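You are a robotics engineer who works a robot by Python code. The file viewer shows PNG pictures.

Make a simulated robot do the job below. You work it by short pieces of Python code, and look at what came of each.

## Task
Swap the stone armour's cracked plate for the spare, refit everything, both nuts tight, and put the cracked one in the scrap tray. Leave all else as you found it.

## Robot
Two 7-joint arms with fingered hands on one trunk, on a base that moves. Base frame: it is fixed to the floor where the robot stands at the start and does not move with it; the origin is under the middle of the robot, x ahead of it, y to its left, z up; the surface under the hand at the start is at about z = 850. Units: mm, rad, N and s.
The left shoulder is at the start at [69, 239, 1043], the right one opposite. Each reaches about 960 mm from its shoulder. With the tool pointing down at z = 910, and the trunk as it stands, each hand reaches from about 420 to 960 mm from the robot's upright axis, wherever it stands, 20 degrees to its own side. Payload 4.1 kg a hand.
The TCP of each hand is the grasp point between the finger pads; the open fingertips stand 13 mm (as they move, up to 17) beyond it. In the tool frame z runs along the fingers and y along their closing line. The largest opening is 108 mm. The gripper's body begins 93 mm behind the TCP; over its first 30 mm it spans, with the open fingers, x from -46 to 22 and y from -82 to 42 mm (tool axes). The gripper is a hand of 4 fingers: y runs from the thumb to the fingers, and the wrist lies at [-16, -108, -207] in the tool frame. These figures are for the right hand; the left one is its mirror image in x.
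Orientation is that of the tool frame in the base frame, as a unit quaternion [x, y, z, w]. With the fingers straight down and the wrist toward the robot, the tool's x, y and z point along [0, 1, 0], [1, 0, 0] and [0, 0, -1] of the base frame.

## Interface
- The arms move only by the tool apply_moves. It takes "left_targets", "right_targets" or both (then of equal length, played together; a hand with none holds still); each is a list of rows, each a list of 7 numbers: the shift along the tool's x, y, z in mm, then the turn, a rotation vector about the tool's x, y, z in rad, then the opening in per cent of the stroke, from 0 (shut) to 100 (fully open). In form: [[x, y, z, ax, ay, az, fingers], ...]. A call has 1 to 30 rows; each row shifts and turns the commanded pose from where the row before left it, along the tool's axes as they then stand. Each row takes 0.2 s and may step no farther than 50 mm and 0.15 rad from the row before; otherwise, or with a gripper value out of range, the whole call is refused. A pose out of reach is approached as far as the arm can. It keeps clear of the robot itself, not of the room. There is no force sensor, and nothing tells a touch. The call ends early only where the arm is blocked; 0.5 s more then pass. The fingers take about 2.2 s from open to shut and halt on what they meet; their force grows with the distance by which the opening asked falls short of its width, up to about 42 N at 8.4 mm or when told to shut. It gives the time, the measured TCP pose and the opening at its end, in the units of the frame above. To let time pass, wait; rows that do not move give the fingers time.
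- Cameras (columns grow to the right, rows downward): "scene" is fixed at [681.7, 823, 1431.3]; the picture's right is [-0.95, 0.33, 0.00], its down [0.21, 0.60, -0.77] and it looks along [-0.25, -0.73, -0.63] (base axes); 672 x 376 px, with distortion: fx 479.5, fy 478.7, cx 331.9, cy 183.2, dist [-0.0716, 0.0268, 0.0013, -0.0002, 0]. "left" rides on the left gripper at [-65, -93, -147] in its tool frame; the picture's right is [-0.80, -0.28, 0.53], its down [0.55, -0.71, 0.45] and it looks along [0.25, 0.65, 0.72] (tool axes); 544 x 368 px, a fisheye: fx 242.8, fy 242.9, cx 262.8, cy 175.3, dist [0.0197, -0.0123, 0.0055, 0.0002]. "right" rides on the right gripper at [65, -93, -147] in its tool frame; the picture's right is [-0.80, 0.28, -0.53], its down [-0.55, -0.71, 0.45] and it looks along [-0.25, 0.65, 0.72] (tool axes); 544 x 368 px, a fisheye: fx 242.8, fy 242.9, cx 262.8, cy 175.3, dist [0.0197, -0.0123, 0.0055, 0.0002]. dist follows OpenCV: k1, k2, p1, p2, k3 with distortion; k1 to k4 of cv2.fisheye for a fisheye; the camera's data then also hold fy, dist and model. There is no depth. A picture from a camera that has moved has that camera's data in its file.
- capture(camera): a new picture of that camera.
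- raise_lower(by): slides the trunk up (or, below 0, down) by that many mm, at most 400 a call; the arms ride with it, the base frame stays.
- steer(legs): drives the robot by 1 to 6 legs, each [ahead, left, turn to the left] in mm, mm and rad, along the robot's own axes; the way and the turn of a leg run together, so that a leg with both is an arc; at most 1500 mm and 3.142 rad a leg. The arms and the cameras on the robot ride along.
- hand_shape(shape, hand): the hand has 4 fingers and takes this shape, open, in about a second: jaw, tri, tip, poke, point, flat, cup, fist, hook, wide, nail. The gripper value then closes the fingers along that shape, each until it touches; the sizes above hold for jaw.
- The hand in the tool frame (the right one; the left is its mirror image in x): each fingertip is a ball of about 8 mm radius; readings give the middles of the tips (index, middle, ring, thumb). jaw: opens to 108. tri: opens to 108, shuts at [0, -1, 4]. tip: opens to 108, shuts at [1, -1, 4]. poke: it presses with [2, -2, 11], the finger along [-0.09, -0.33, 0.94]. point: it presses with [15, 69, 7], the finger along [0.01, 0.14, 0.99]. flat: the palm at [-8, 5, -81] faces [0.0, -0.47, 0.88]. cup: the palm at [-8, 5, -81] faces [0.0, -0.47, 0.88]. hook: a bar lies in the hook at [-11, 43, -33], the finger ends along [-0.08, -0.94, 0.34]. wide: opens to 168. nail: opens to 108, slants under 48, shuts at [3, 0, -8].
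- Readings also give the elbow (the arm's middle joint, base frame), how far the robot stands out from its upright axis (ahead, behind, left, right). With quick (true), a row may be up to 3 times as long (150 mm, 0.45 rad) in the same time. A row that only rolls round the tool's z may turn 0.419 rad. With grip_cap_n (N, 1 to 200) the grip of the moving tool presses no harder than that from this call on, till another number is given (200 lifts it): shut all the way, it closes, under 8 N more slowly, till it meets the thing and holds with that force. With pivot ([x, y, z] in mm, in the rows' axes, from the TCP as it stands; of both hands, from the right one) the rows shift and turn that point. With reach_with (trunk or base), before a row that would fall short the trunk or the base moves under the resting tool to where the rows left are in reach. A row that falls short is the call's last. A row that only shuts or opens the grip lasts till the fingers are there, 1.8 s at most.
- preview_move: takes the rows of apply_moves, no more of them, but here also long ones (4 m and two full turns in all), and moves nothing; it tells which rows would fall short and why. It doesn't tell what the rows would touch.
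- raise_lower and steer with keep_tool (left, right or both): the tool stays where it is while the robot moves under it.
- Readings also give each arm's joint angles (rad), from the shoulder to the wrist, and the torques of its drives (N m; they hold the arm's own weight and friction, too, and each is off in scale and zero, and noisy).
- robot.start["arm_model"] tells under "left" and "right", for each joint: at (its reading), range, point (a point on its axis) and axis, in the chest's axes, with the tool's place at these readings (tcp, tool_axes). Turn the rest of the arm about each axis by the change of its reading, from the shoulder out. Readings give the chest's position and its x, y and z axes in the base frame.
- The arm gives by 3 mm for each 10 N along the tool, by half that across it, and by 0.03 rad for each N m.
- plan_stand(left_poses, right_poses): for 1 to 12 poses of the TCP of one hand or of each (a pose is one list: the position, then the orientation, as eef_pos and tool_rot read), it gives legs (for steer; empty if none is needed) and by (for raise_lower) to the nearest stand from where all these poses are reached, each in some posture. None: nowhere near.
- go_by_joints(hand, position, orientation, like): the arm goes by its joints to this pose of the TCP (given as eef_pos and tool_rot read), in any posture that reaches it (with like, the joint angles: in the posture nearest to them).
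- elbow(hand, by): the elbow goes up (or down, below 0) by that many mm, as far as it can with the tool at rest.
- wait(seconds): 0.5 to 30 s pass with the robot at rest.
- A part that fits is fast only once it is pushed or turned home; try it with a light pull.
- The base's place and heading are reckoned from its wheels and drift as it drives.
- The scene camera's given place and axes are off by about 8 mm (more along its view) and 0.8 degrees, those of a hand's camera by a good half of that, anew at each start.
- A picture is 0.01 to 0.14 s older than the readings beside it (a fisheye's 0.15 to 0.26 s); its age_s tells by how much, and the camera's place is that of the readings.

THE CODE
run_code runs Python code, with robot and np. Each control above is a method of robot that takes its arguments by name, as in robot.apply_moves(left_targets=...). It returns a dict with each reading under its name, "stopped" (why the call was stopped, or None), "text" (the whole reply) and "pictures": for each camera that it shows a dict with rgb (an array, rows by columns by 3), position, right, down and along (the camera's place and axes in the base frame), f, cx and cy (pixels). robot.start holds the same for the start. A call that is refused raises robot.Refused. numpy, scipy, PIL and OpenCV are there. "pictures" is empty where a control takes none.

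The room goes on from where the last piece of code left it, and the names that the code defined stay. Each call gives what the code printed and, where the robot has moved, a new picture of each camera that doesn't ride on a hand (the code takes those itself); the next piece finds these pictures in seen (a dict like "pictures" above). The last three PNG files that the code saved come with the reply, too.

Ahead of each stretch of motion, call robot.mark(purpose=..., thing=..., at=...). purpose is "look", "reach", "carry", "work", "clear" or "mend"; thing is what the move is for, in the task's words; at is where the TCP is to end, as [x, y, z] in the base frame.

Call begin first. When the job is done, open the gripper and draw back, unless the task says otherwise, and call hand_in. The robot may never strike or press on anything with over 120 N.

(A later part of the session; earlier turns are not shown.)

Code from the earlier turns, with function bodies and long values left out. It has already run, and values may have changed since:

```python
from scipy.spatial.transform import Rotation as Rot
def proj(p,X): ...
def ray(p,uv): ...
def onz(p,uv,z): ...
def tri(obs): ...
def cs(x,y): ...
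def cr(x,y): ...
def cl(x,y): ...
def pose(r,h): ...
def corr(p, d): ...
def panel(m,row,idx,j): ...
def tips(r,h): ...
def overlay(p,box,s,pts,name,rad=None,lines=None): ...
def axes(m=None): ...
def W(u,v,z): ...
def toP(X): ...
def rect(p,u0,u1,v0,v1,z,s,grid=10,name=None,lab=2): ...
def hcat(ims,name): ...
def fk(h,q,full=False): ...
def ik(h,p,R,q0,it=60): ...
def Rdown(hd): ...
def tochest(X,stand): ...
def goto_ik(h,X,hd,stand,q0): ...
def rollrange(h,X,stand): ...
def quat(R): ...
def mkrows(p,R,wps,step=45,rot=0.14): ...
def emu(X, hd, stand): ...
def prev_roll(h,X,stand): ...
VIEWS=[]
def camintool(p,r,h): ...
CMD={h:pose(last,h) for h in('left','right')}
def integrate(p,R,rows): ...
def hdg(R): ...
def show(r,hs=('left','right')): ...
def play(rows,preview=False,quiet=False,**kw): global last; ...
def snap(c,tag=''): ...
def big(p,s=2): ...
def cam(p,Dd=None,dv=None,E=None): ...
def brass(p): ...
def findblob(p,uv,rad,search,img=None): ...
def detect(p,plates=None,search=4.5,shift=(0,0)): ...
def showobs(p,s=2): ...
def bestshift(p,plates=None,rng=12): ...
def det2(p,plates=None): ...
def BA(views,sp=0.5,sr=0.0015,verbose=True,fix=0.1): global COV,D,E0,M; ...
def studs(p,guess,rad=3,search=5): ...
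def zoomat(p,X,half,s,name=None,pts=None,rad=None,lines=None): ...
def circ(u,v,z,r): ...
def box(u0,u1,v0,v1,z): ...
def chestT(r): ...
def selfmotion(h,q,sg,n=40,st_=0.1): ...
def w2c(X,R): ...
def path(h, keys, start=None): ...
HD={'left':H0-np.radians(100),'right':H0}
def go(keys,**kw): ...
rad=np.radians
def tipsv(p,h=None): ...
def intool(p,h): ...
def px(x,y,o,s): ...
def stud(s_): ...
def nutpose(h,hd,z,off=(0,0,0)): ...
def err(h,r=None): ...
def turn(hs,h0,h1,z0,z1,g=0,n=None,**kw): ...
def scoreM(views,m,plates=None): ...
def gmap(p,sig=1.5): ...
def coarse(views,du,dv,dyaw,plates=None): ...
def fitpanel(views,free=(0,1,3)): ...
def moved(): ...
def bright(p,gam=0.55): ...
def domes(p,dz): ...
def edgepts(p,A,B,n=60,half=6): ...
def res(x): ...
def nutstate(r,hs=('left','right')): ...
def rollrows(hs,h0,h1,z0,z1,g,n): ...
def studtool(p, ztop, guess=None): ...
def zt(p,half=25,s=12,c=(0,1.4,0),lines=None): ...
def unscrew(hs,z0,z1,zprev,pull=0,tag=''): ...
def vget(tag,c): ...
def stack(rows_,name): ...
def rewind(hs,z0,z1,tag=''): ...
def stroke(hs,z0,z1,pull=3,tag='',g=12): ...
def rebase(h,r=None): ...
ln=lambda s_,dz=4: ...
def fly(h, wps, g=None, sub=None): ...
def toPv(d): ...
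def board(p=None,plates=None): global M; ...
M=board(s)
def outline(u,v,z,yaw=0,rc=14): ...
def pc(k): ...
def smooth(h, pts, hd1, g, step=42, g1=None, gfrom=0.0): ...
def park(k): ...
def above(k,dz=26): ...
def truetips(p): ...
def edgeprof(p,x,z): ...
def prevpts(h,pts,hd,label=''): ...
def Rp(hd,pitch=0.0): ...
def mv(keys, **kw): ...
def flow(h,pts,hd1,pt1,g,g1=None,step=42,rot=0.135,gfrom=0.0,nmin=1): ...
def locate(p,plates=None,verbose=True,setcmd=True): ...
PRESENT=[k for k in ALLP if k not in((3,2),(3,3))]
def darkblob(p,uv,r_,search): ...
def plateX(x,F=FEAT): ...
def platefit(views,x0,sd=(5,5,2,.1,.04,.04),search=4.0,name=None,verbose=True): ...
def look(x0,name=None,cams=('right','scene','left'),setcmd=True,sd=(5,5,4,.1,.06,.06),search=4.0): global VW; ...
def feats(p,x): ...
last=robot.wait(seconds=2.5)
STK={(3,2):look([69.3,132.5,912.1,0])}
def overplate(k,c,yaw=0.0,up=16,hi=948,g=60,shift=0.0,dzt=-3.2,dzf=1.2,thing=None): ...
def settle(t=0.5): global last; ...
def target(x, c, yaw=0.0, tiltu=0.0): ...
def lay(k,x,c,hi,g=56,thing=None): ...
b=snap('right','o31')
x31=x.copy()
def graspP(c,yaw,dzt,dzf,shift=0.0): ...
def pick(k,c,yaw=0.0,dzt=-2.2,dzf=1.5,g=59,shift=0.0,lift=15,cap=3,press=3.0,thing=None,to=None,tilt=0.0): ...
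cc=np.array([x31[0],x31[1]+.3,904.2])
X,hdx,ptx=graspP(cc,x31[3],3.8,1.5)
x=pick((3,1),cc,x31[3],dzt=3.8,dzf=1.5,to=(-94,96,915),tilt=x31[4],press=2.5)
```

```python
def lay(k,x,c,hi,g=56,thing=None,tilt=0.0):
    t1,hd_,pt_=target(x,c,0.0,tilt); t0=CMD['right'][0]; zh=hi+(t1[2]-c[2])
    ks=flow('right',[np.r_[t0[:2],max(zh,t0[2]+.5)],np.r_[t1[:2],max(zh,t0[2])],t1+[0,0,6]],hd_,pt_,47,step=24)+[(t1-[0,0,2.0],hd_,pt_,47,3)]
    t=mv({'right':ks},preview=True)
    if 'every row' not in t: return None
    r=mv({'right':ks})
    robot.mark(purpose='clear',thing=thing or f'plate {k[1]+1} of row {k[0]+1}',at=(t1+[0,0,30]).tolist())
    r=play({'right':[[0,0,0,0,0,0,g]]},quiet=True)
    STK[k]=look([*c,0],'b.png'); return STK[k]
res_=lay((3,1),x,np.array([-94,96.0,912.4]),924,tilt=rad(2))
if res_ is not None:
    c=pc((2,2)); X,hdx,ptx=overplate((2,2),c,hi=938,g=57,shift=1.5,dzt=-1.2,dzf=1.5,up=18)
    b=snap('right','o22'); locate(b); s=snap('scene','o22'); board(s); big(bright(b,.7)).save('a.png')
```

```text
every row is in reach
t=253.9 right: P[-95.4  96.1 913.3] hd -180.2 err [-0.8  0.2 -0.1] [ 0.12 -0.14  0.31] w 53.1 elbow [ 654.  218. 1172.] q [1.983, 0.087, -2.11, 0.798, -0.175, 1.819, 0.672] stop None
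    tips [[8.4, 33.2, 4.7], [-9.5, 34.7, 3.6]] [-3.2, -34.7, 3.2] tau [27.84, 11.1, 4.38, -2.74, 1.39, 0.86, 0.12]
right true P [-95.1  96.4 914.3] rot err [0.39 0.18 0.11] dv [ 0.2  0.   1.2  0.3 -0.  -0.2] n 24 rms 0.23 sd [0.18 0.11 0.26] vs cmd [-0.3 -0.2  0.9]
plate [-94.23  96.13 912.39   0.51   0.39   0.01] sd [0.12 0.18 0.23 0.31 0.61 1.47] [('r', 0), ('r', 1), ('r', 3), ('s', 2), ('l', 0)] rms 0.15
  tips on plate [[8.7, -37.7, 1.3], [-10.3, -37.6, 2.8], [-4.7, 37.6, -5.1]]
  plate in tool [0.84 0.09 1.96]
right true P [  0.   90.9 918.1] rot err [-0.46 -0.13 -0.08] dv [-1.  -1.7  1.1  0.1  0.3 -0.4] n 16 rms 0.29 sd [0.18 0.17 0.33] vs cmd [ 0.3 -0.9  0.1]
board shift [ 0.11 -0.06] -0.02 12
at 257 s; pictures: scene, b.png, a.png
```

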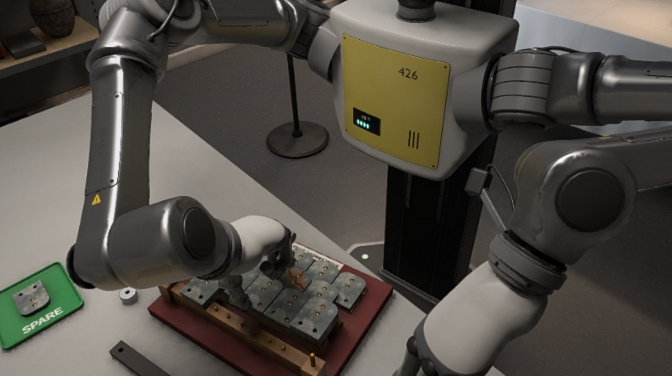

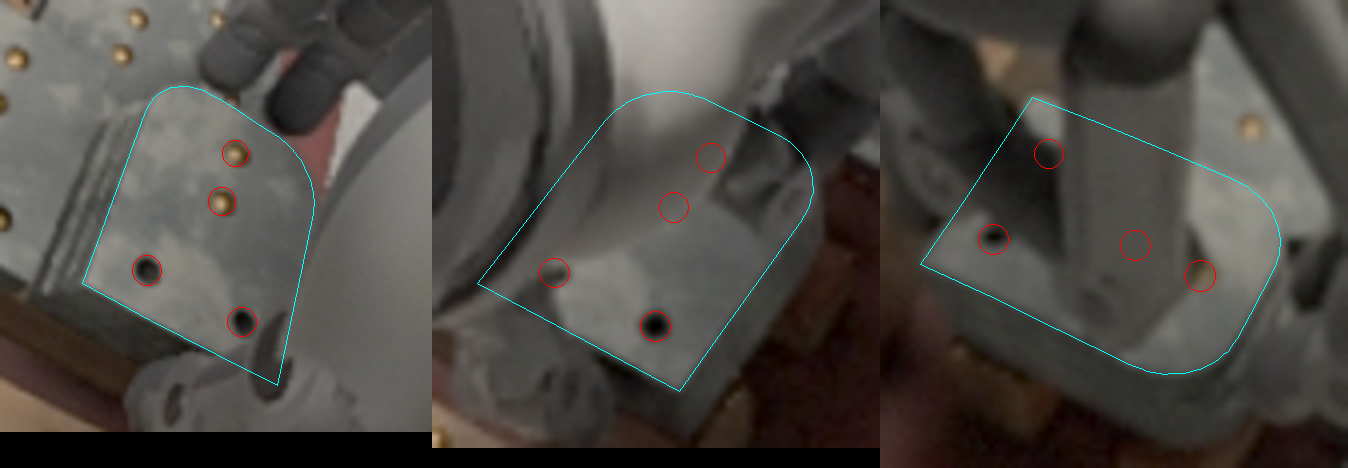

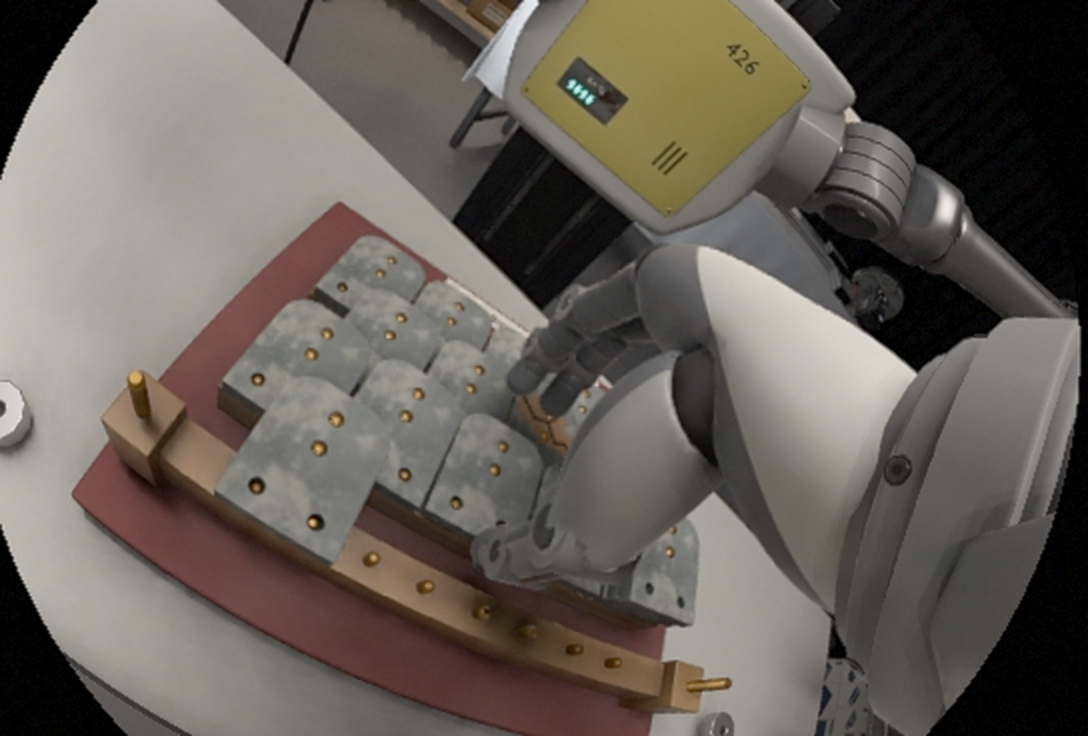

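```python
import inspect
a=snap('scene','now'); b=snap('right','now'); c_=snap('left','now')
from PIL import Image
Image.fromarray(a['rgb']).resize((1344,752),Image.LANCZOS).save('a.png')
Image.fromarray(b['rgb']).resize((1088,736),Image.LANCZOS).save('b.png')
Image.fromarray(c_['rgb']).resize((1088,736),Image.LANCZOS).save('c.png')
```

```text
at 257 s; pictures: a.png, b.png, c.png
```

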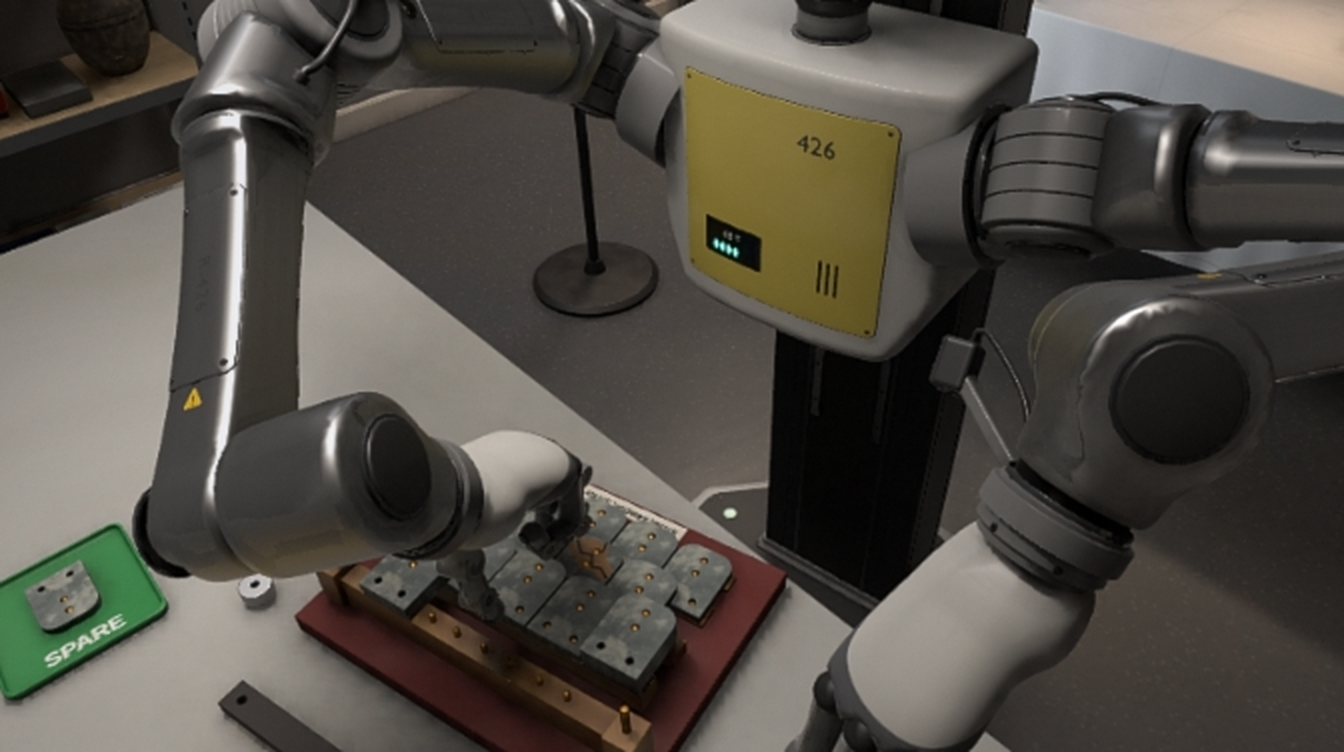

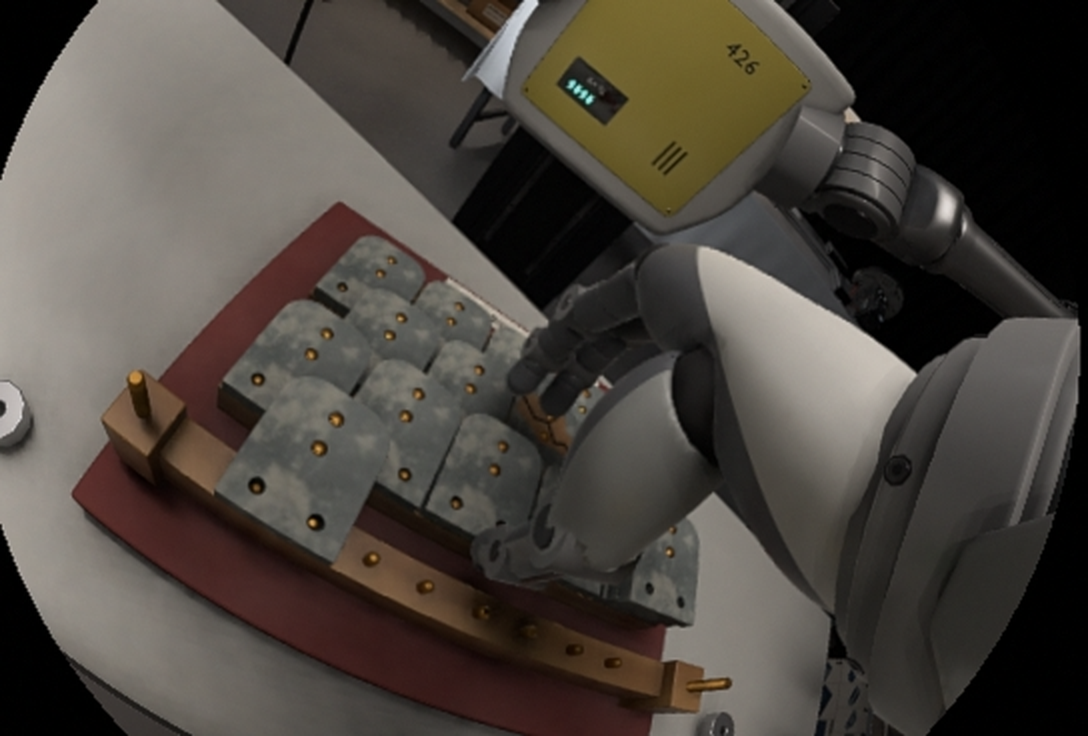

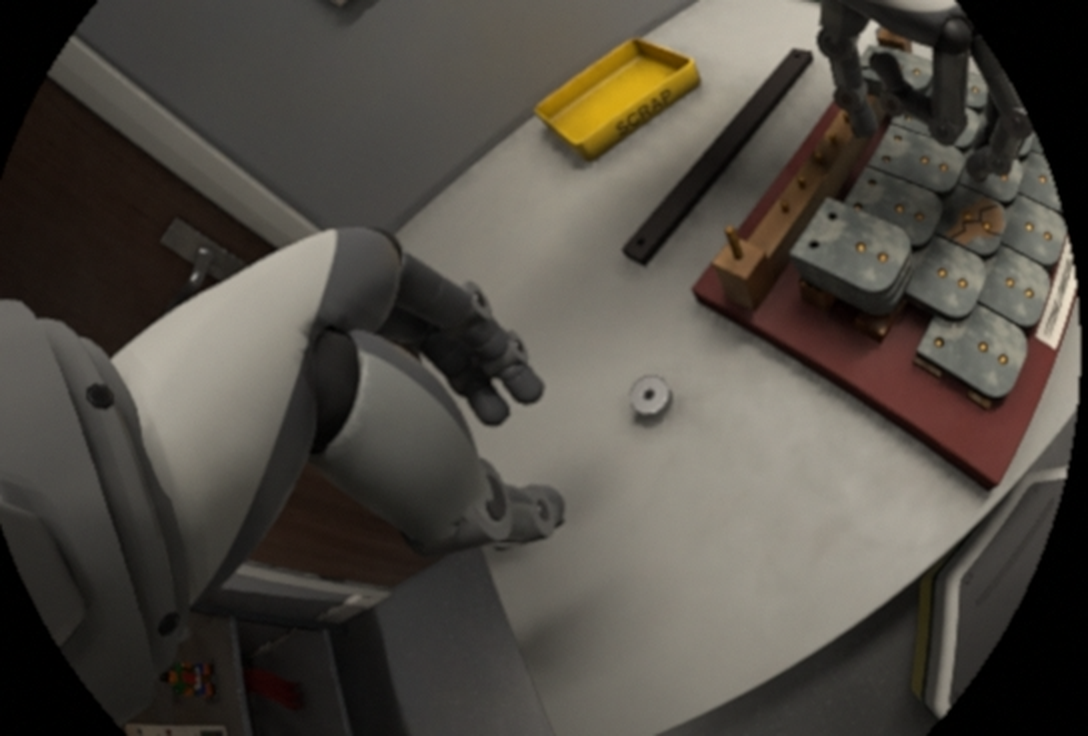

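```python
locate(b); c=pc((2,2)); print(c); print((toP(truetips(b))-c).round(1))
X,hd_,pt_=graspP(c,0,-1.2,1.5,1.5); print(toP(X),hd_,pt_, toP(CMD['right'][0]))
print(last['text'][:1500])
```

```text
right true P [  0.   90.9 918.1] rot err [-0.45 -0.17 -0.07] dv [-1.  -1.7  1.1  0.1  0.3 -0.3] n 16 rms 0.28 sd [0.18 0.17 0.33] vs cmd [-0.  0.  0.]
[  0.    93.05 896.24]
[[ 10.1 -40.   19.7]
 [ -8.9 -40.2  21.1]
 [ -4.3  35.4  16.3]]
[ -0.3   91.75 899.98] -2.457889521013036 -0.0561445999169898 [  0.03  90.9  918.1 ]
time: 257.0
left_eef_pos: [508.2, 622.9, 974.7]
left_tool_rot: [0.578, 0.816, -0.002, 0.002]
left_width: 35.3
left_shape: tri
left_fingertips: [[-9.0, 24.7, 3.7], [8.7, 26.1, 4.6], [27.5, -7.6, -59.5], [2.7, -26.8, 3.0]]
left_joint angles: [2.234, 1.758, -2.133, 2.421, 1.347, -0.881, 0.934]
left_joint torques: [11.43, -5.91, 8.92, -2.36, -1.21, 0.54, 0.05]
left_elbow: [59.1, 633.6, 1218.0]
right_eef_pos: [648.9, 388.0, 917.0]
right_tool_rot: [0.904, -0.427, -0.01, 0.029]
right_width: 60.9
right_shape: tri
right_fingertips: [[10.1, 37.6, 4.6], [-8.9, 37.9, 3.2], [-26.9, -8.7, -59.9], [-4.4, -37.8, 3.1]]
right_joint angles: [2.035, 0.34, -2.136, 1.138, -0.271, 1.682, 0.611]
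right_joint torques: [28.16, 8.98, 5.79, -2.42, 1.47, 0.96, 0.01]
right_elbow: [704.6, 153.4, 1220.6]
trunk travel left (down, up): [-551.0, 389.0]
robot x, y, heading: [240.7, 59.2, 0.57]
stands out: [730.0, 289.0, 665.0, 304.0]
chest position: [243.1, 65.3, 1044.5]
chest axes: [[0.8425, 0.5387, -0.0039], [-0.5387, 0.8425, -0.002], [0.0022, 0.0038, 1.0]]
at 257 s; pictures: none, as the robot has not moved
```

```python
robot.mark(purpose='reach',thing='plate 3 of row 3',at=X.tolist())
cA2=np.array([68.7,133.8,920.0])
x=pick((2,2),c,0.0,dzt=-1.4,dzf=1.5,g=57,shift=1.0,to=cA2)
```

```text
t=260.6 right: P[ -1.   93.2 899.3] hd -179.6 err [0.3 1.2 2.4] [-0.11  0.11  0.36] w 53.6 elbow [ 707.  154. 1211.] q [2.005, 0.328, -2.138, 1.134, -0.284, 1.655, 0.604] stop None
    tips [[9.8, 35.1, 4.6], [-9.8, 35.6, 4.2]] [-3.6, -35.0, 3.2] tau [23.78, 7.06, 3.82, -1.18, 0.45, -0.12, 0.04]
right true P [ -1.2  92.9 899.1] rot err [-0.16  0.08  0.02] dv [-0.4 -0.1 -0.2  0.1  0.1 -0.3] n 16 rms 0.32 sd [0.18 0.16 0.3 ] vs cmd [-0.9  0.6  2.2]
  tips [[8.6, -35.5, 0.4], [-11.0, -36.0, 0.8], [-4.8, 34.5, -2.5]]
right true P [ -0.7  92.6 911.6] rot err [-0.28  0.26 -0.17] dv [-0.7 -0.7 -0.4  0.1  0.5 -0.5] n 12 rms 0.20 sd [0.26 0.2  0.48] vs cmd [-0.4  0.4 -3.2]
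plate [  1.05  92.68 909.1    0.89   0.66  -1.44] sd [0.11 0.15 0.2  0.34 0.48 0.96] [('r', 0), ('r', 1), ('r', 2), ('r', 3), ('s', 1), ('s', 2), ('l', 0), ('l', 2)] rms 0.23
  tips on plate [[7.4, -35.5, 0.4], [-12.2, -35.6, 1.4], [-4.5, 34.7, -2.5]]
  plate in tool [ 1.74 -0.2   2.52]
at 262 s; pictures: scene, a.png
```

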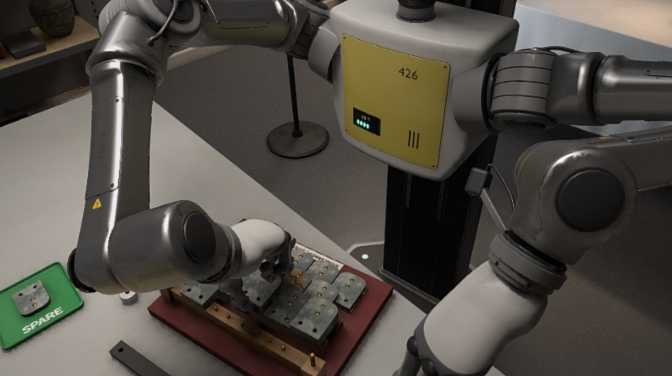

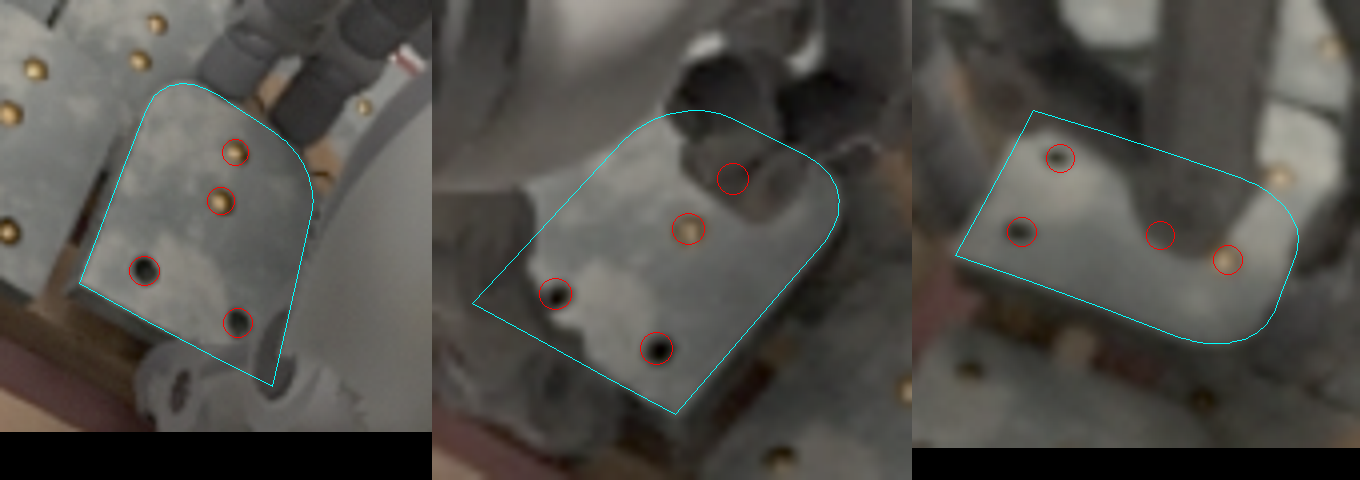

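```python
s=lay((2,2),x,cA2,934,g=57)
```

```text
every row is in reach
t=264.8 right: P[ 65.4 135.9 924.1] hd -180.3 err [0.6 2.6 3.6] [-0.16 -0.85  0.82] w 53.5 elbow [ 728.  132. 1207.] q [1.988, 0.398, -2.192, 1.004, -0.325, 1.808, 0.492] stop None
    tips [[9.8, 35.1, 4.6], [-8.8, 34.9, 3.8]] [-2.8, -33.7, 3.3] tau [29.28, 8.87, 5.19, -2.18, 1.46, 0.91, 0.16]
right true P [ 66.4 135.9 923.1] rot err [ 0.46 -0.6   0.51] dv [ 0.  -1.   1.1  0.1  0.1 -0.3] n 8 rms 0.22 sd [0.59 0.4  0.86] vs cmd [-0.5  2.1  2.6]
plate [ 67.95 135.51 920.29   1.32   0.43  -0.08] sd [0.1  0.12 0.15 0.3  0.44 0.93] [('r', 0), ('r', 1), ('r', 2), ('r', 3), ('s', 1), ('s', 2), ('s', 3), ('l', 0), ('l', 1), ('l', 3)] rms 0.13
  tips on plate [[7.4, -37.9, 1.4], [-11.5, -37.1, 1.8], [-4.8, 38.9, -3.0]]
  plate in tool [1.49 0.16 2.86]
at 266 s; pictures: scene, b.png
```

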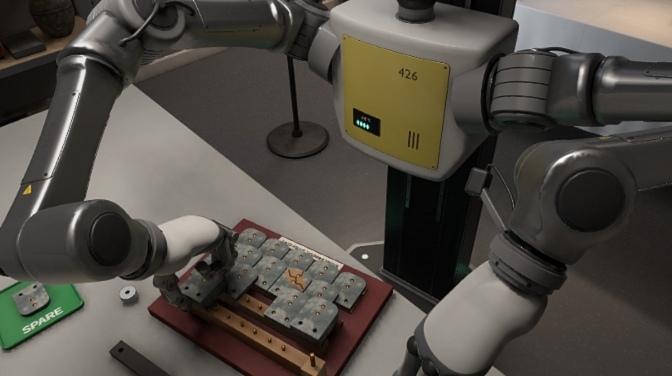

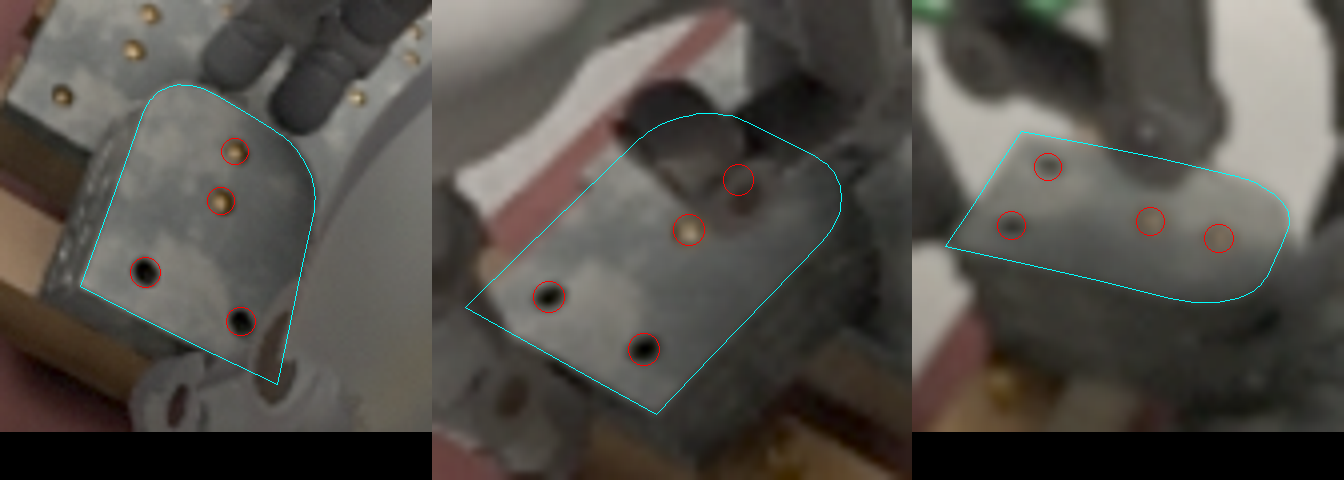

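```python
c=pc((2,1))
X,hd_,pt_=overplate((2,1),c,0.0,up=18,hi=946,g=57,shift=1.0,dzt=-1.4,dzf=1.5,thing='plate 2 of row 3')
b=snap('right','over'); locate(b); print((toP(truetips(b))-c).round(1)); print(toP(X))
a=snap('scene','over'); board(a)
hcat([zoomat(bright(b,.65),W(*c),90,5),zoomat(bright(a,.65),W(*c),60,7)],'a.png')
```

```text
right true P [-45.6  91.1 917.9] rot err [ 0.12  0.22 -0.02] dv [-0.5  1.1  0.9  0.1  0.3 -0.4] n 20 rms 0.27 sd [0.19 0.13 0.24] vs cmd [ 0.6 -1.2  0. ]
[[ 10.  -39.8  20.1]
 [ -8.5 -39.8  20.1]
 [ -4.3  36.5  16.6]]
[-46.23  92.26 899.88]
at 268 s; pictures: scene, a.png
```

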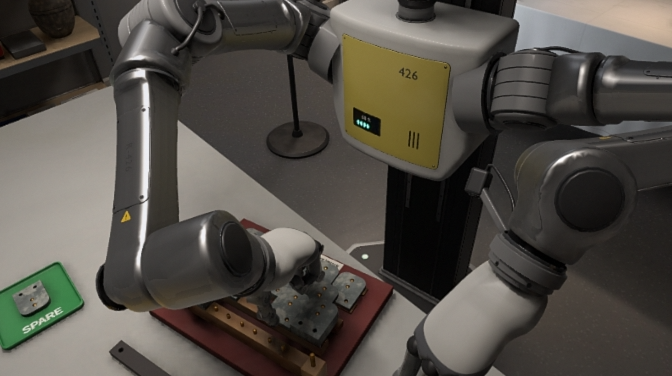

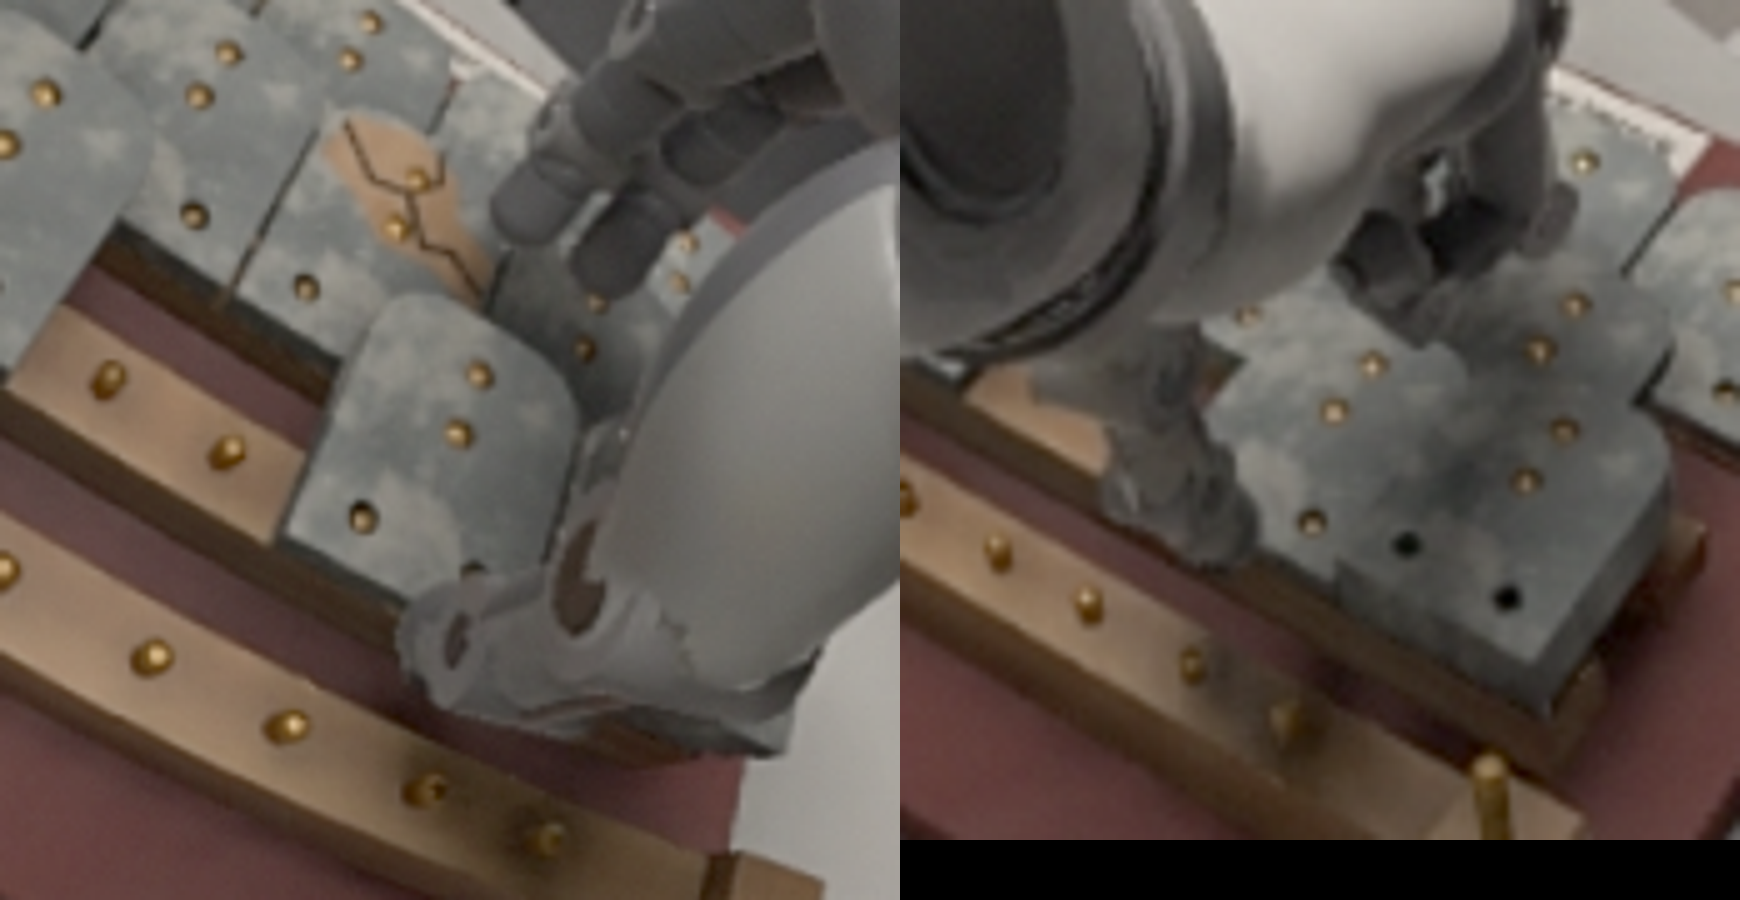

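```python
cB3=np.array([-94.2,97.3,920.4])
x=pick((2,1),c,0.0,dzt=-1.4,dzf=1.5,g=57,shift=1.0,to=cB3,thing='plate 2 of row 3',lift=17)
```

```text
t=271.2 right: P[-47.5  93.3 899.7] hd -179.7 err [0.  1.6 2.8] [ 0.04 -0.1   0.26] w 53.0 elbow [ 688.  188. 1197.] q [2.005, 0.229, -2.121, 1.03, -0.244, 1.681, 0.639] stop None
    tips [[9.4, 33.7, 4.2], [-9.4, 34.2, 4.5]] [-3.4, -34.9, 2.6] tau [25.22, 9.66, 3.88, -1.89, 0.65, 0.57, 0.05]
right true P [-46.5  93.  899.9] rot err [ 0.06  0.2  -0.12] dv [ 0.4 -0.9  0.2  0.2  0.2 -0.4] n 18 rms 0.25 sd [0.17 0.12 0.23] vs cmd [-0.3  0.8  3. ]
  tips [[8.7, -33.9, 1.3], [-10.1, -34.4, 1.1], [-3.9, 34.7, -1.0]]
right true P [-45.5  93.1 917.2] rot err [-0.14  0.41 -0.22] dv [ 0.2 -0.2  0.2  0.1  0.6 -0.6] n 14 rms 0.18 sd [0.24 0.22 0.45] vs cmd [0.7 0.9 0.3]
plate not seen
at 273 s; pictures: scene
```

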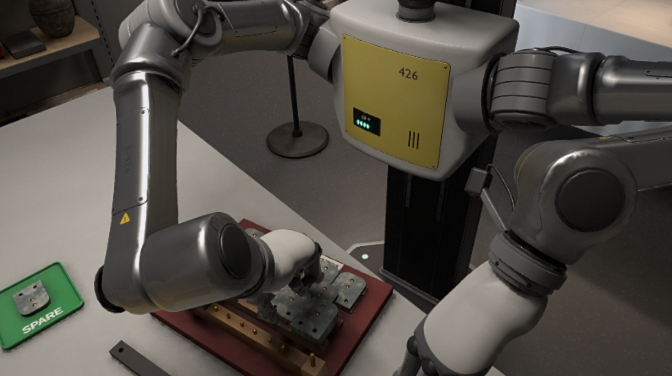

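```python
hcat([zoomat(bright(VW[0],.65),W(*c),80,4),zoomat(bright(VW[1],.65),W(*c),54,6),zoomat(bright(VW[2],.65),W(*c),54,6)],'a.png')
print(last['right_width'],last['right_fingertips'])
xx=platefit(VW,[*c,0],name='b.png')
```

```text
50.4 [[8.9, 33.3, 4.3], [-9.3, 32.4, 4.1], [-26.7, -7.9, -59.1], [-2.0, -33.5, 2.7]]
plate not seen
at 273 s; pictures: a.png
```

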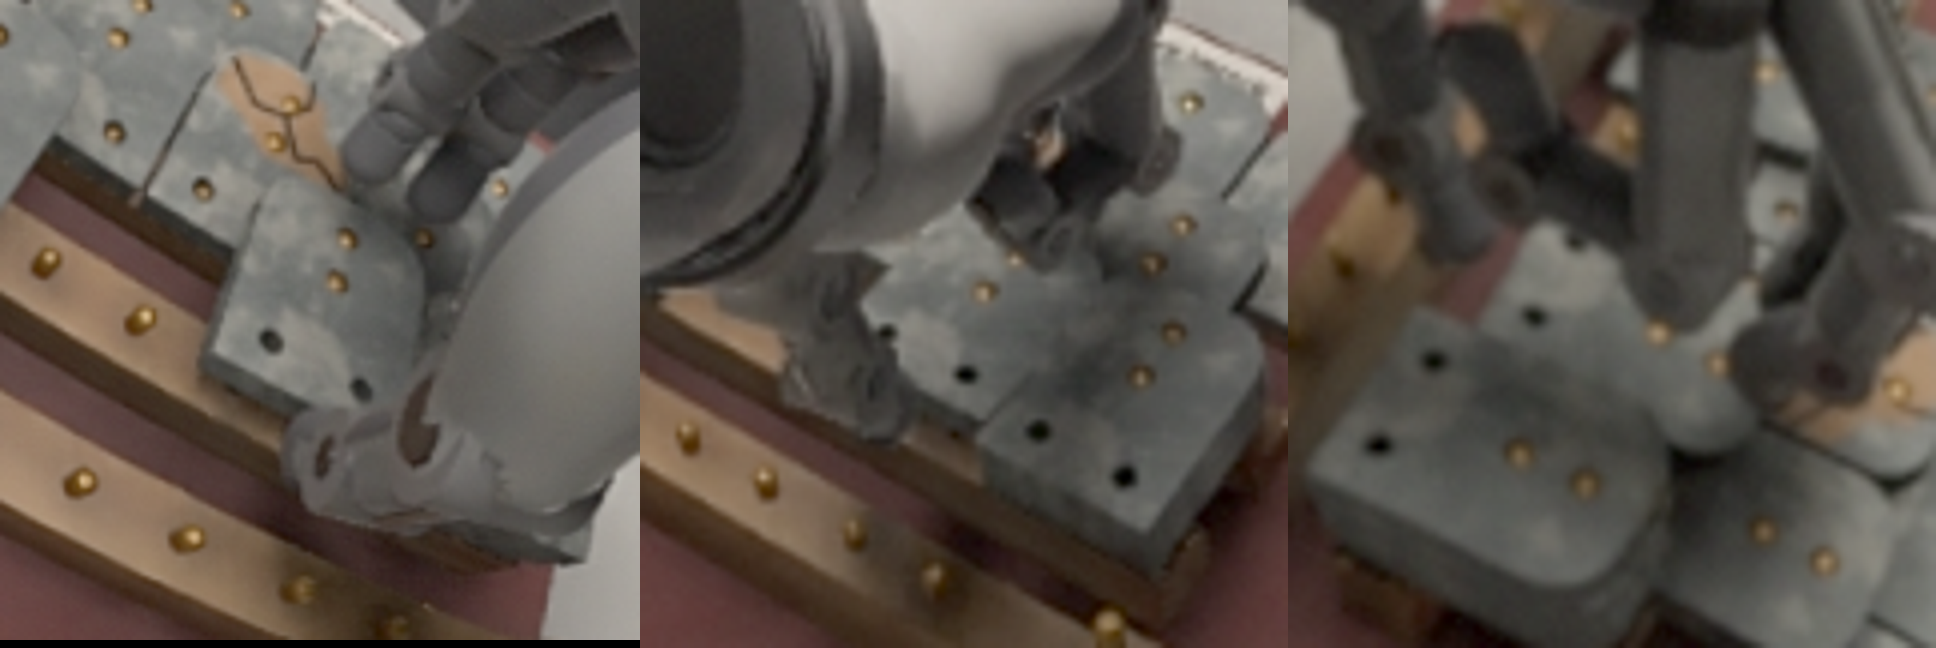

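```python
for dz,dv,tl in [(4,-4,.15),(5,-3,.15),(4,0,.15),(4,-6,.2)]:
    xx=platefit(VW,[c[0],c[1]+dv,c[2]+dz,0,tl,0],sd=(5,5,4,.1,.1,.1),search=5,name='b.png')
    if xx is not None: break
print(c)
```

```text
plate [-44.95  88.03 899.65   1.21   9.01   0.27] sd [0.1  0.12 0.17 0.41 0.5  1.14] [('r', 0), ('r', 1), ('r', 2), ('r', 3), ('s', 0), ('s', 1), ('s', 2), ('l', 0), ('l', 1), ('l', 2)] rms 0.18
[-45.93  93.05 896.24]
at 273 s; pictures: b.png
```

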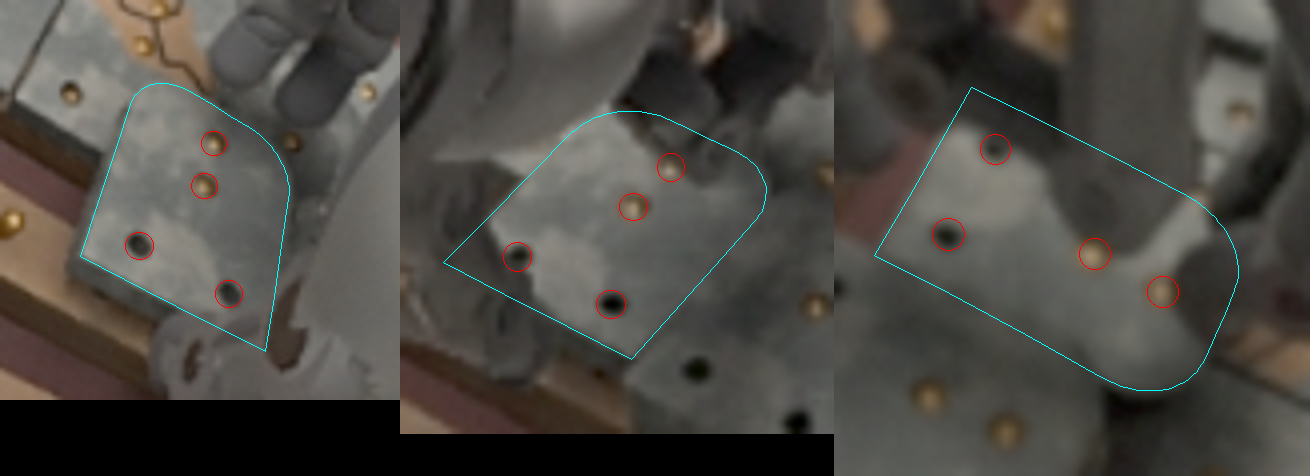

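```python
c2=np.array([xx[0],xx[1]+.4,xx[2]])
X,hd_,pt_=graspP(c2,xx[3],0.0,-2.6,0.0)
robot.mark(purpose='mend',thing='plate 2 of row 3',at=X.tolist())
r=mv({'right':[(X+[0,0,11],hd_,pt_,57,3)]},quiet=True)
x=pick((2,1),c2,xx[3],dzt=0.0,dzf=-2.6,g=57,shift=0.0,to=cB3,thing='plate 2 of row 3',lift=14,tilt=xx[4])
```

```text
t=276.9 right: P[-46.4  87.2 901.5] hd -178.6 err [-1.7  0.2  2.5] [-0.67 -0.04  0.22] w 53.3 elbow [ 683.  178. 1219.] q [2.056, 0.253, -2.124, 1.122, -0.269, 1.595, 0.642] stop None
    tips [[9.7, 33.7, 2.9], [-9.3, 34.6, 3.8]] [-3.2, -35.1, 2.6] tau [23.32, 7.44, 3.67, -1.31, 0.41, -0.19, 0.02]
right true P [-45.8  87.4 901.8] rot err [-0.71  0.02 -0.35] dv [ 0.6 -0.3  0.3  0.2  0.6 -0.6] n 14 rms 0.18 sd [0.2  0.19 0.41] vs cmd [-0.6 -0.9  2.9]
  tips [[9.3, -34.5, -1.0], [-9.6, -35.7, -1.9], [-4.6, 34.1, -0.2]]
right true P [-45.7  87.5 915.5] rot err [-0.46 -0.17 -0.34] dv [-0.3  0.2 -0.9  0.1  0.6 -0.5] n 16 rms 0.19 sd [0.19 0.18 0.34] vs cmd [-0.5 -0.9 -0.4]
plate [-44.77  87.23 912.7    1.82   9.22   0.57] sd [0.12 0.17 0.23 0.42 0.55 1.41] [('r', 0), ('r', 1), ('r', 3), ('s', 0), ('s', 1), ('s', 2), ('l', 2)] rms 0.19
  tips on plate [[8.6, -33.2, 3.6], [-10.8, -33.9, 3.9], [-3.6, 35.1, -5.1]]
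  plate in tool [0.94 0.31 2.81]
at 279 s; pictures: scene, a.png
```

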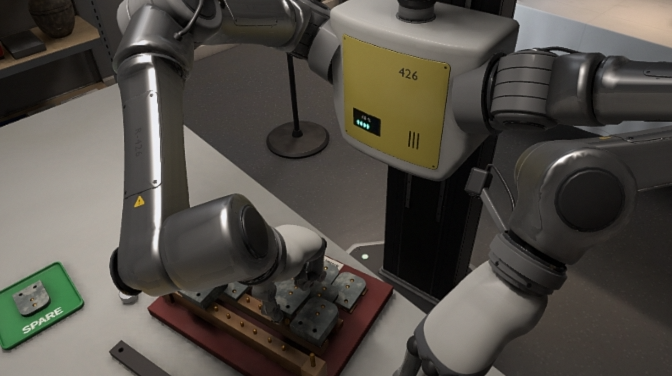

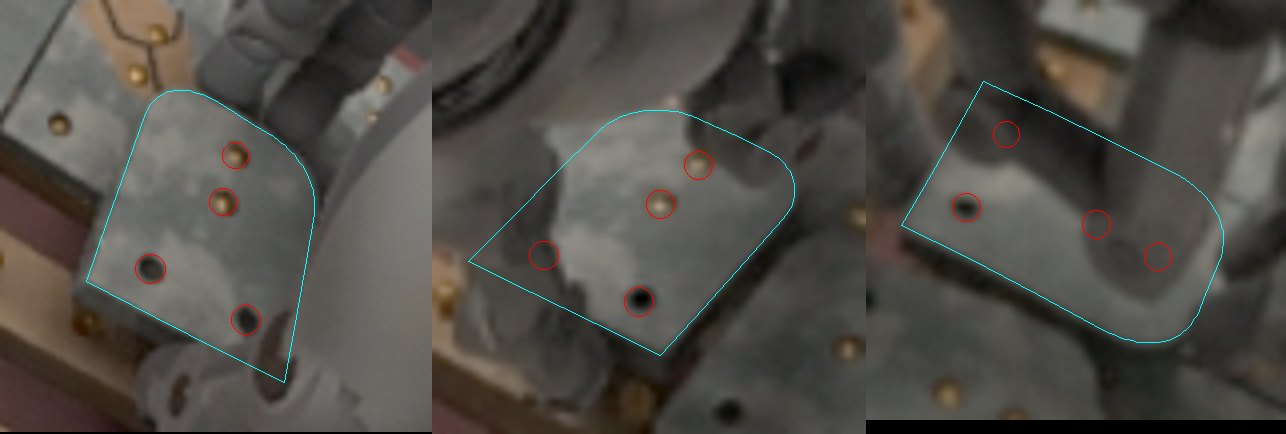

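```python
cB3=np.array([-94.2,97.6,920.4])
robot.mark(purpose='carry',thing='plate 2 of row 3',at=W(*cB3).tolist())
s=lay((2,1),x,cB3,932,g=57,thing='plate 2 of row 3')
```

```text
every row is in reach
t=280.6 right: P[-97.3  99.3 921.2] hd -180.1 err [-0.6  2.3  0.1] [ 0.23 -0.61  0.87] w 53.2 elbow [ 643.  228. 1154.] q [1.967, 0.049, -2.129, 0.7, -0.141, 1.908, 0.663] stop None
    tips [[10.1, 33.5, 4.3], [-9.3, 34.6, 3.8]] [-3.2, -35.1, 2.6] tau [27.78, 10.72, 4.39, -2.64, 1.31, 0.71, 0.1]
right true P [-96.8 100.2 921.8] rot err [0.51 0.12 0.49] dv [ 1.   0.8  1.2  0.3  0.3 -0.4] n 20 rms 0.22 sd [0.33 0.17 0.34] vs cmd [-1.7  1.9  0.6]
plate [-96.1   99.33 920.04   1.     0.21   0.94] sd [0.12 0.18 0.21 0.32 0.49 0.98] [('r', 0), ('r', 1), ('r', 2), ('r', 3), ('s', 2), ('l', 0)] rms 0.18
  tips on plate [[7.7, -37.2, 2.6], [-11.0, -36.9, 3.5], [-3.1, 40.0, -6.7]]
  plate in tool [0.75 0.66 1.84]
at 283 s; pictures: scene, b.png
```

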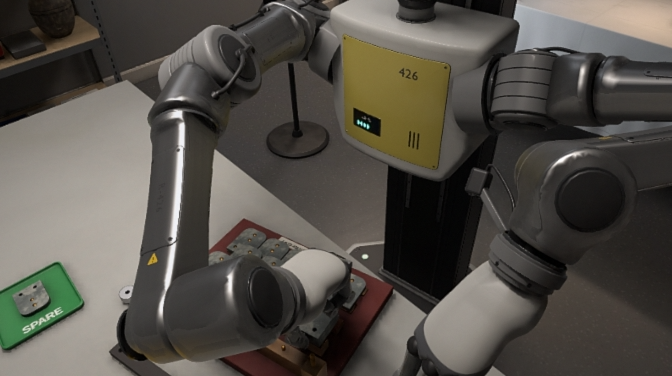

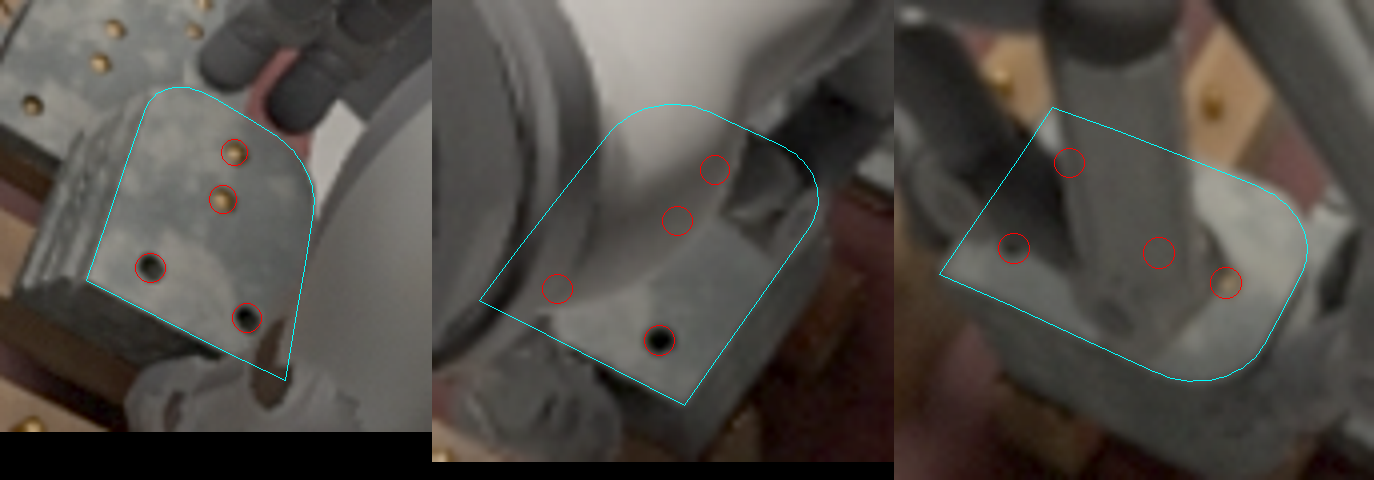

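```python
import cv2
def yellowmask(p):
    h=cv2.cvtColor(p['rgb'],cv2.COLOR_RGB2HSV); return (h[...,0]>18)&(h[...,0]<32)&(h[...,1]>170)&(h[...,2]>90)
Xs=W(20,400,860)
for i,p in enumerate(VIEWS):
    try:
        uv=proj(cam(p),Xs)[0]
    except Exception as e: continue
    H_,W_=p['rgb'].shape[:2]
    if 0<uv[0]<W_ and 0<uv[1]<H_:
        m=yellowmask(p); u0,v0=int(uv[0]),int(uv[1]); n=m[max(0,v0-60):v0+60,max(0,u0-60):u0+60].sum()
        if n>300: print(i,p['cam'],p['tag'],uv.round(),n,toP(cam(p)['position']).round())
```

```text
0 left tri [236. 103.] 1438 [-237.  -84. 1179.]
1 right tri [114.  18.] 1442 [  46. -191. 1187.]
5 left drv [312. 117.] 3731 [ -42.   71. 1182.]
6 right drv [173. 109.] 4017 [  79.   83. 1186.]
8 left h-100 [183. 287.] 3353 [-217.  132. 1157.]
40 left u1 [157. 216.] 616 [-195.   83. 1083.]
43 left u2 [394.  56.] 6077 [   3.  114. 1080.]
44 right u2 [289. 113.] 3154 [ 135.   46. 1086.]
46 left u2r [394.  56.] 6092 [   3.  114. 1080.]
47 right u2r [289. 113.] 3075 [ 135.   46. 1086.]
53 left s2b [394.  57.] 6203 [   1.  115. 1082.]
54 right s2b [289. 113.] 3058 [ 136.   43. 1087.]
59 left s3b [394.  57.] 6154 [   3.  114. 1083.]
60 right s3b [287. 114.] 3095 [ 136.   45. 1089.]
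67 left s4b [395.  57.] 6093 [  -0.  115. 1084.]
68 right s4b [288. 113.] 3020 [ 135.   43. 1089.]
74 left s5b [392.  56.] 6181 [   3.  114. 1081.]
75 right s5b [289. 114.] 2963 [ 135.   43. 1088.]
81 left s6b [394.  58.] 6080 [  -0.  114. 1083.]
82 right s6b [287. 112.] 3003 [ 135.   44. 1088.]
88 left s7b [395.  57.] 6164 [  -1.  114. 1084.]
89 right s7b [288. 114.] 3057 [ 133.   43. 1089.]
95 left s8b [393.  58.] 6125 [   2.  114. 1085.]
96 right s8b [287. 115.] 2976 [ 133.   44. 1091.]
102 left s9b [395.  57.] 6140 [  -2.  115. 1082.]
103 right s9b [286. 114.] 3016 [ 134.   45. 1088.]
104 left m2 [395.  57.] 6133 [  -2.  115. 1082.]
105 right m2 [286. 114.] 3081 [ 134.   45. 1088.]
107 left re2 [204. 130.] 1017 [-150.   37. 1087.]
108 right re2 [93. 72.] 6911 [   7.  136. 1090.]
110 left f0 [203. 129.] 1088 [-149.   38. 1084.]
111 right f0 [92. 73.] 6975 [   9.  137. 1088.]
112 left f1 [320.  59.] 3985 [ -51.   59. 1089.]
113 right f1 [235.  83.] 3832 [  65.   52. 1094.]
115 left park0 [343.   1.] 1444 [-147.   68. 1020.]
116 right park0 [200.  28.] 4020 [ 130.   84. 1026.]
119 right nutdown [203.  25.] 3774 [ 128.   84. 1019.]
120 left bar0 [338.  33.] 2152 [-253.    3. 1131.]
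121 right bar0 [281. 130.] 2871 [ -73.   59. 1108.]
123 right bar1 [294. 120.] 2824 [ -70.   55. 1074.]
124 right bar2 [295. 118.] 2897 [ -67.   57. 1073.]
125 right bar3 [293. 120.] 2865 [ -69.   56. 1075.]
127 right bar4 [291. 123.] 2839 [ -69.   56. 1082.]
129 left bar4 [337.  32.] 2051 [-253.    4. 1131.]
130 left x [338.  32.] 2032 [-251.    6. 1131.]
131 left bar5 [303.  68.] 3880 [ -36.   54. 1085.]
132 right bar5 [238.  87.] 3874 [  38.   56. 1085.]
134 left bar6 [296.  61.] 3935 [ -36.   56. 1067.]
135 right bar6 [245.  81.] 3980 [  36.   57. 1072.]
136 left bar7 [307.  77.] 3966 [ -35.   57. 1104.]
137 right bar7 [234.  97.] 3939 [  37.   56. 1111.]
139 left bardown [310.  57.] 7239 [ -36.  153. 1014.]
140 right bardown [239.  84.] 7577 [  35.  155. 1019.]
141 left p0 [316.  50.] 2251 [-239.   21. 1125.]
142 right p0 [279. 113.] 3135 [ -48.   34. 1094.]
144 right p1 [289.  99.] 3282 [ -45.   39. 1065.]
145 right p2 [290.  99.] 3443 [ -45.   40. 1066.]
146 left p2 [312.  48.] 2194 [-242.   19. 1125.]
148 right p3 [284. 107.] 3180 [ -46.   33. 1075.]
149 left p3 [312.  48.] 2162 [-242.   19. 1126.]
151 right down [228.  14.] 1800 [ 135.  -11. 1019.]
152 right parked [228.  14.] 1836 [ 134.  -10. 1019.]
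153 right above [302. 124.] 2216 [ -92.   37. 1086.]
155 left drop [312.  48.] 2107 [-241.   20. 1125.]
156 left nail56 [313.  48.] 2175 [-242.   19. 1126.]
157 right nail56 [303. 125.] 2188 [ -90.   35. 1086.]
161 left d0 [312.  48.] 2106 [-242.   19. 1125.]
164 left look [312.  48.] 2161 [-242.   19. 1125.]
167 left look [312.  48.] 2053 [-242.   19. 1125.]
170 left look [313.  48.] 2199 [-242.   19. 1125.]
173 left look [312.  48.] 2041 [-242.   19. 1125.]
176 left look [312.  48.] 2023 [-242.   19. 1125.]
179 left look [312.  48.] 1970 [-242.   19. 1125.]
182 left look [312.  48.] 2012 [-242.   19. 1125.]
188 left look [312.  48.] 2134 [-242.   19. 1125.]
191 left look [313.  49.] 1386 [-241.   18. 1126.]
196 left look [312.  48.] 2084 [-242.   19. 1125.]
200 left look [312.  48.] 2233 [-242.   19. 1125.]
203 left look [313.  49.] 1285 [-241.   18. 1126.]
208 left now [313.  49.] 2219 [-241.   19. 1126.]
212 left look [313.  48.] 2211 [-242.   19. 1125.]
215 left look [312.  48.] 1914 [-242.   19. 1125.]
221 left look [312.  48.] 2090 [-242.   20. 1125.]
225 left look [313.  48.] 2221 [-242.   19. 1124.]
228 left look [313.  49.] 1150 [-241.   18. 1126.]
at 283 s; pictures: none, as the robot has not moved
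```

```python
ims=[rect(cam(VIEWS[i]),-100,140,300,500,z,2.0) for i,z in [(139,853),(140,853),(111,853)]]
hcat(ims,'a.png')
ims=[rect(cam(VIEWS[i]),-100,140,300,500,z,2.0) for i,z in [(139,875),(140,875),(111,875)]]
hcat(ims,'b.png')
hcat([Image.fromarray(VIEWS[i]['rgb'][:200,130:430]).resize((900,600),Image.LANCZOS) for i in (139,140)],'c.png')
```

```text
at 283 s; pictures: a.png, b.png, c.png
```

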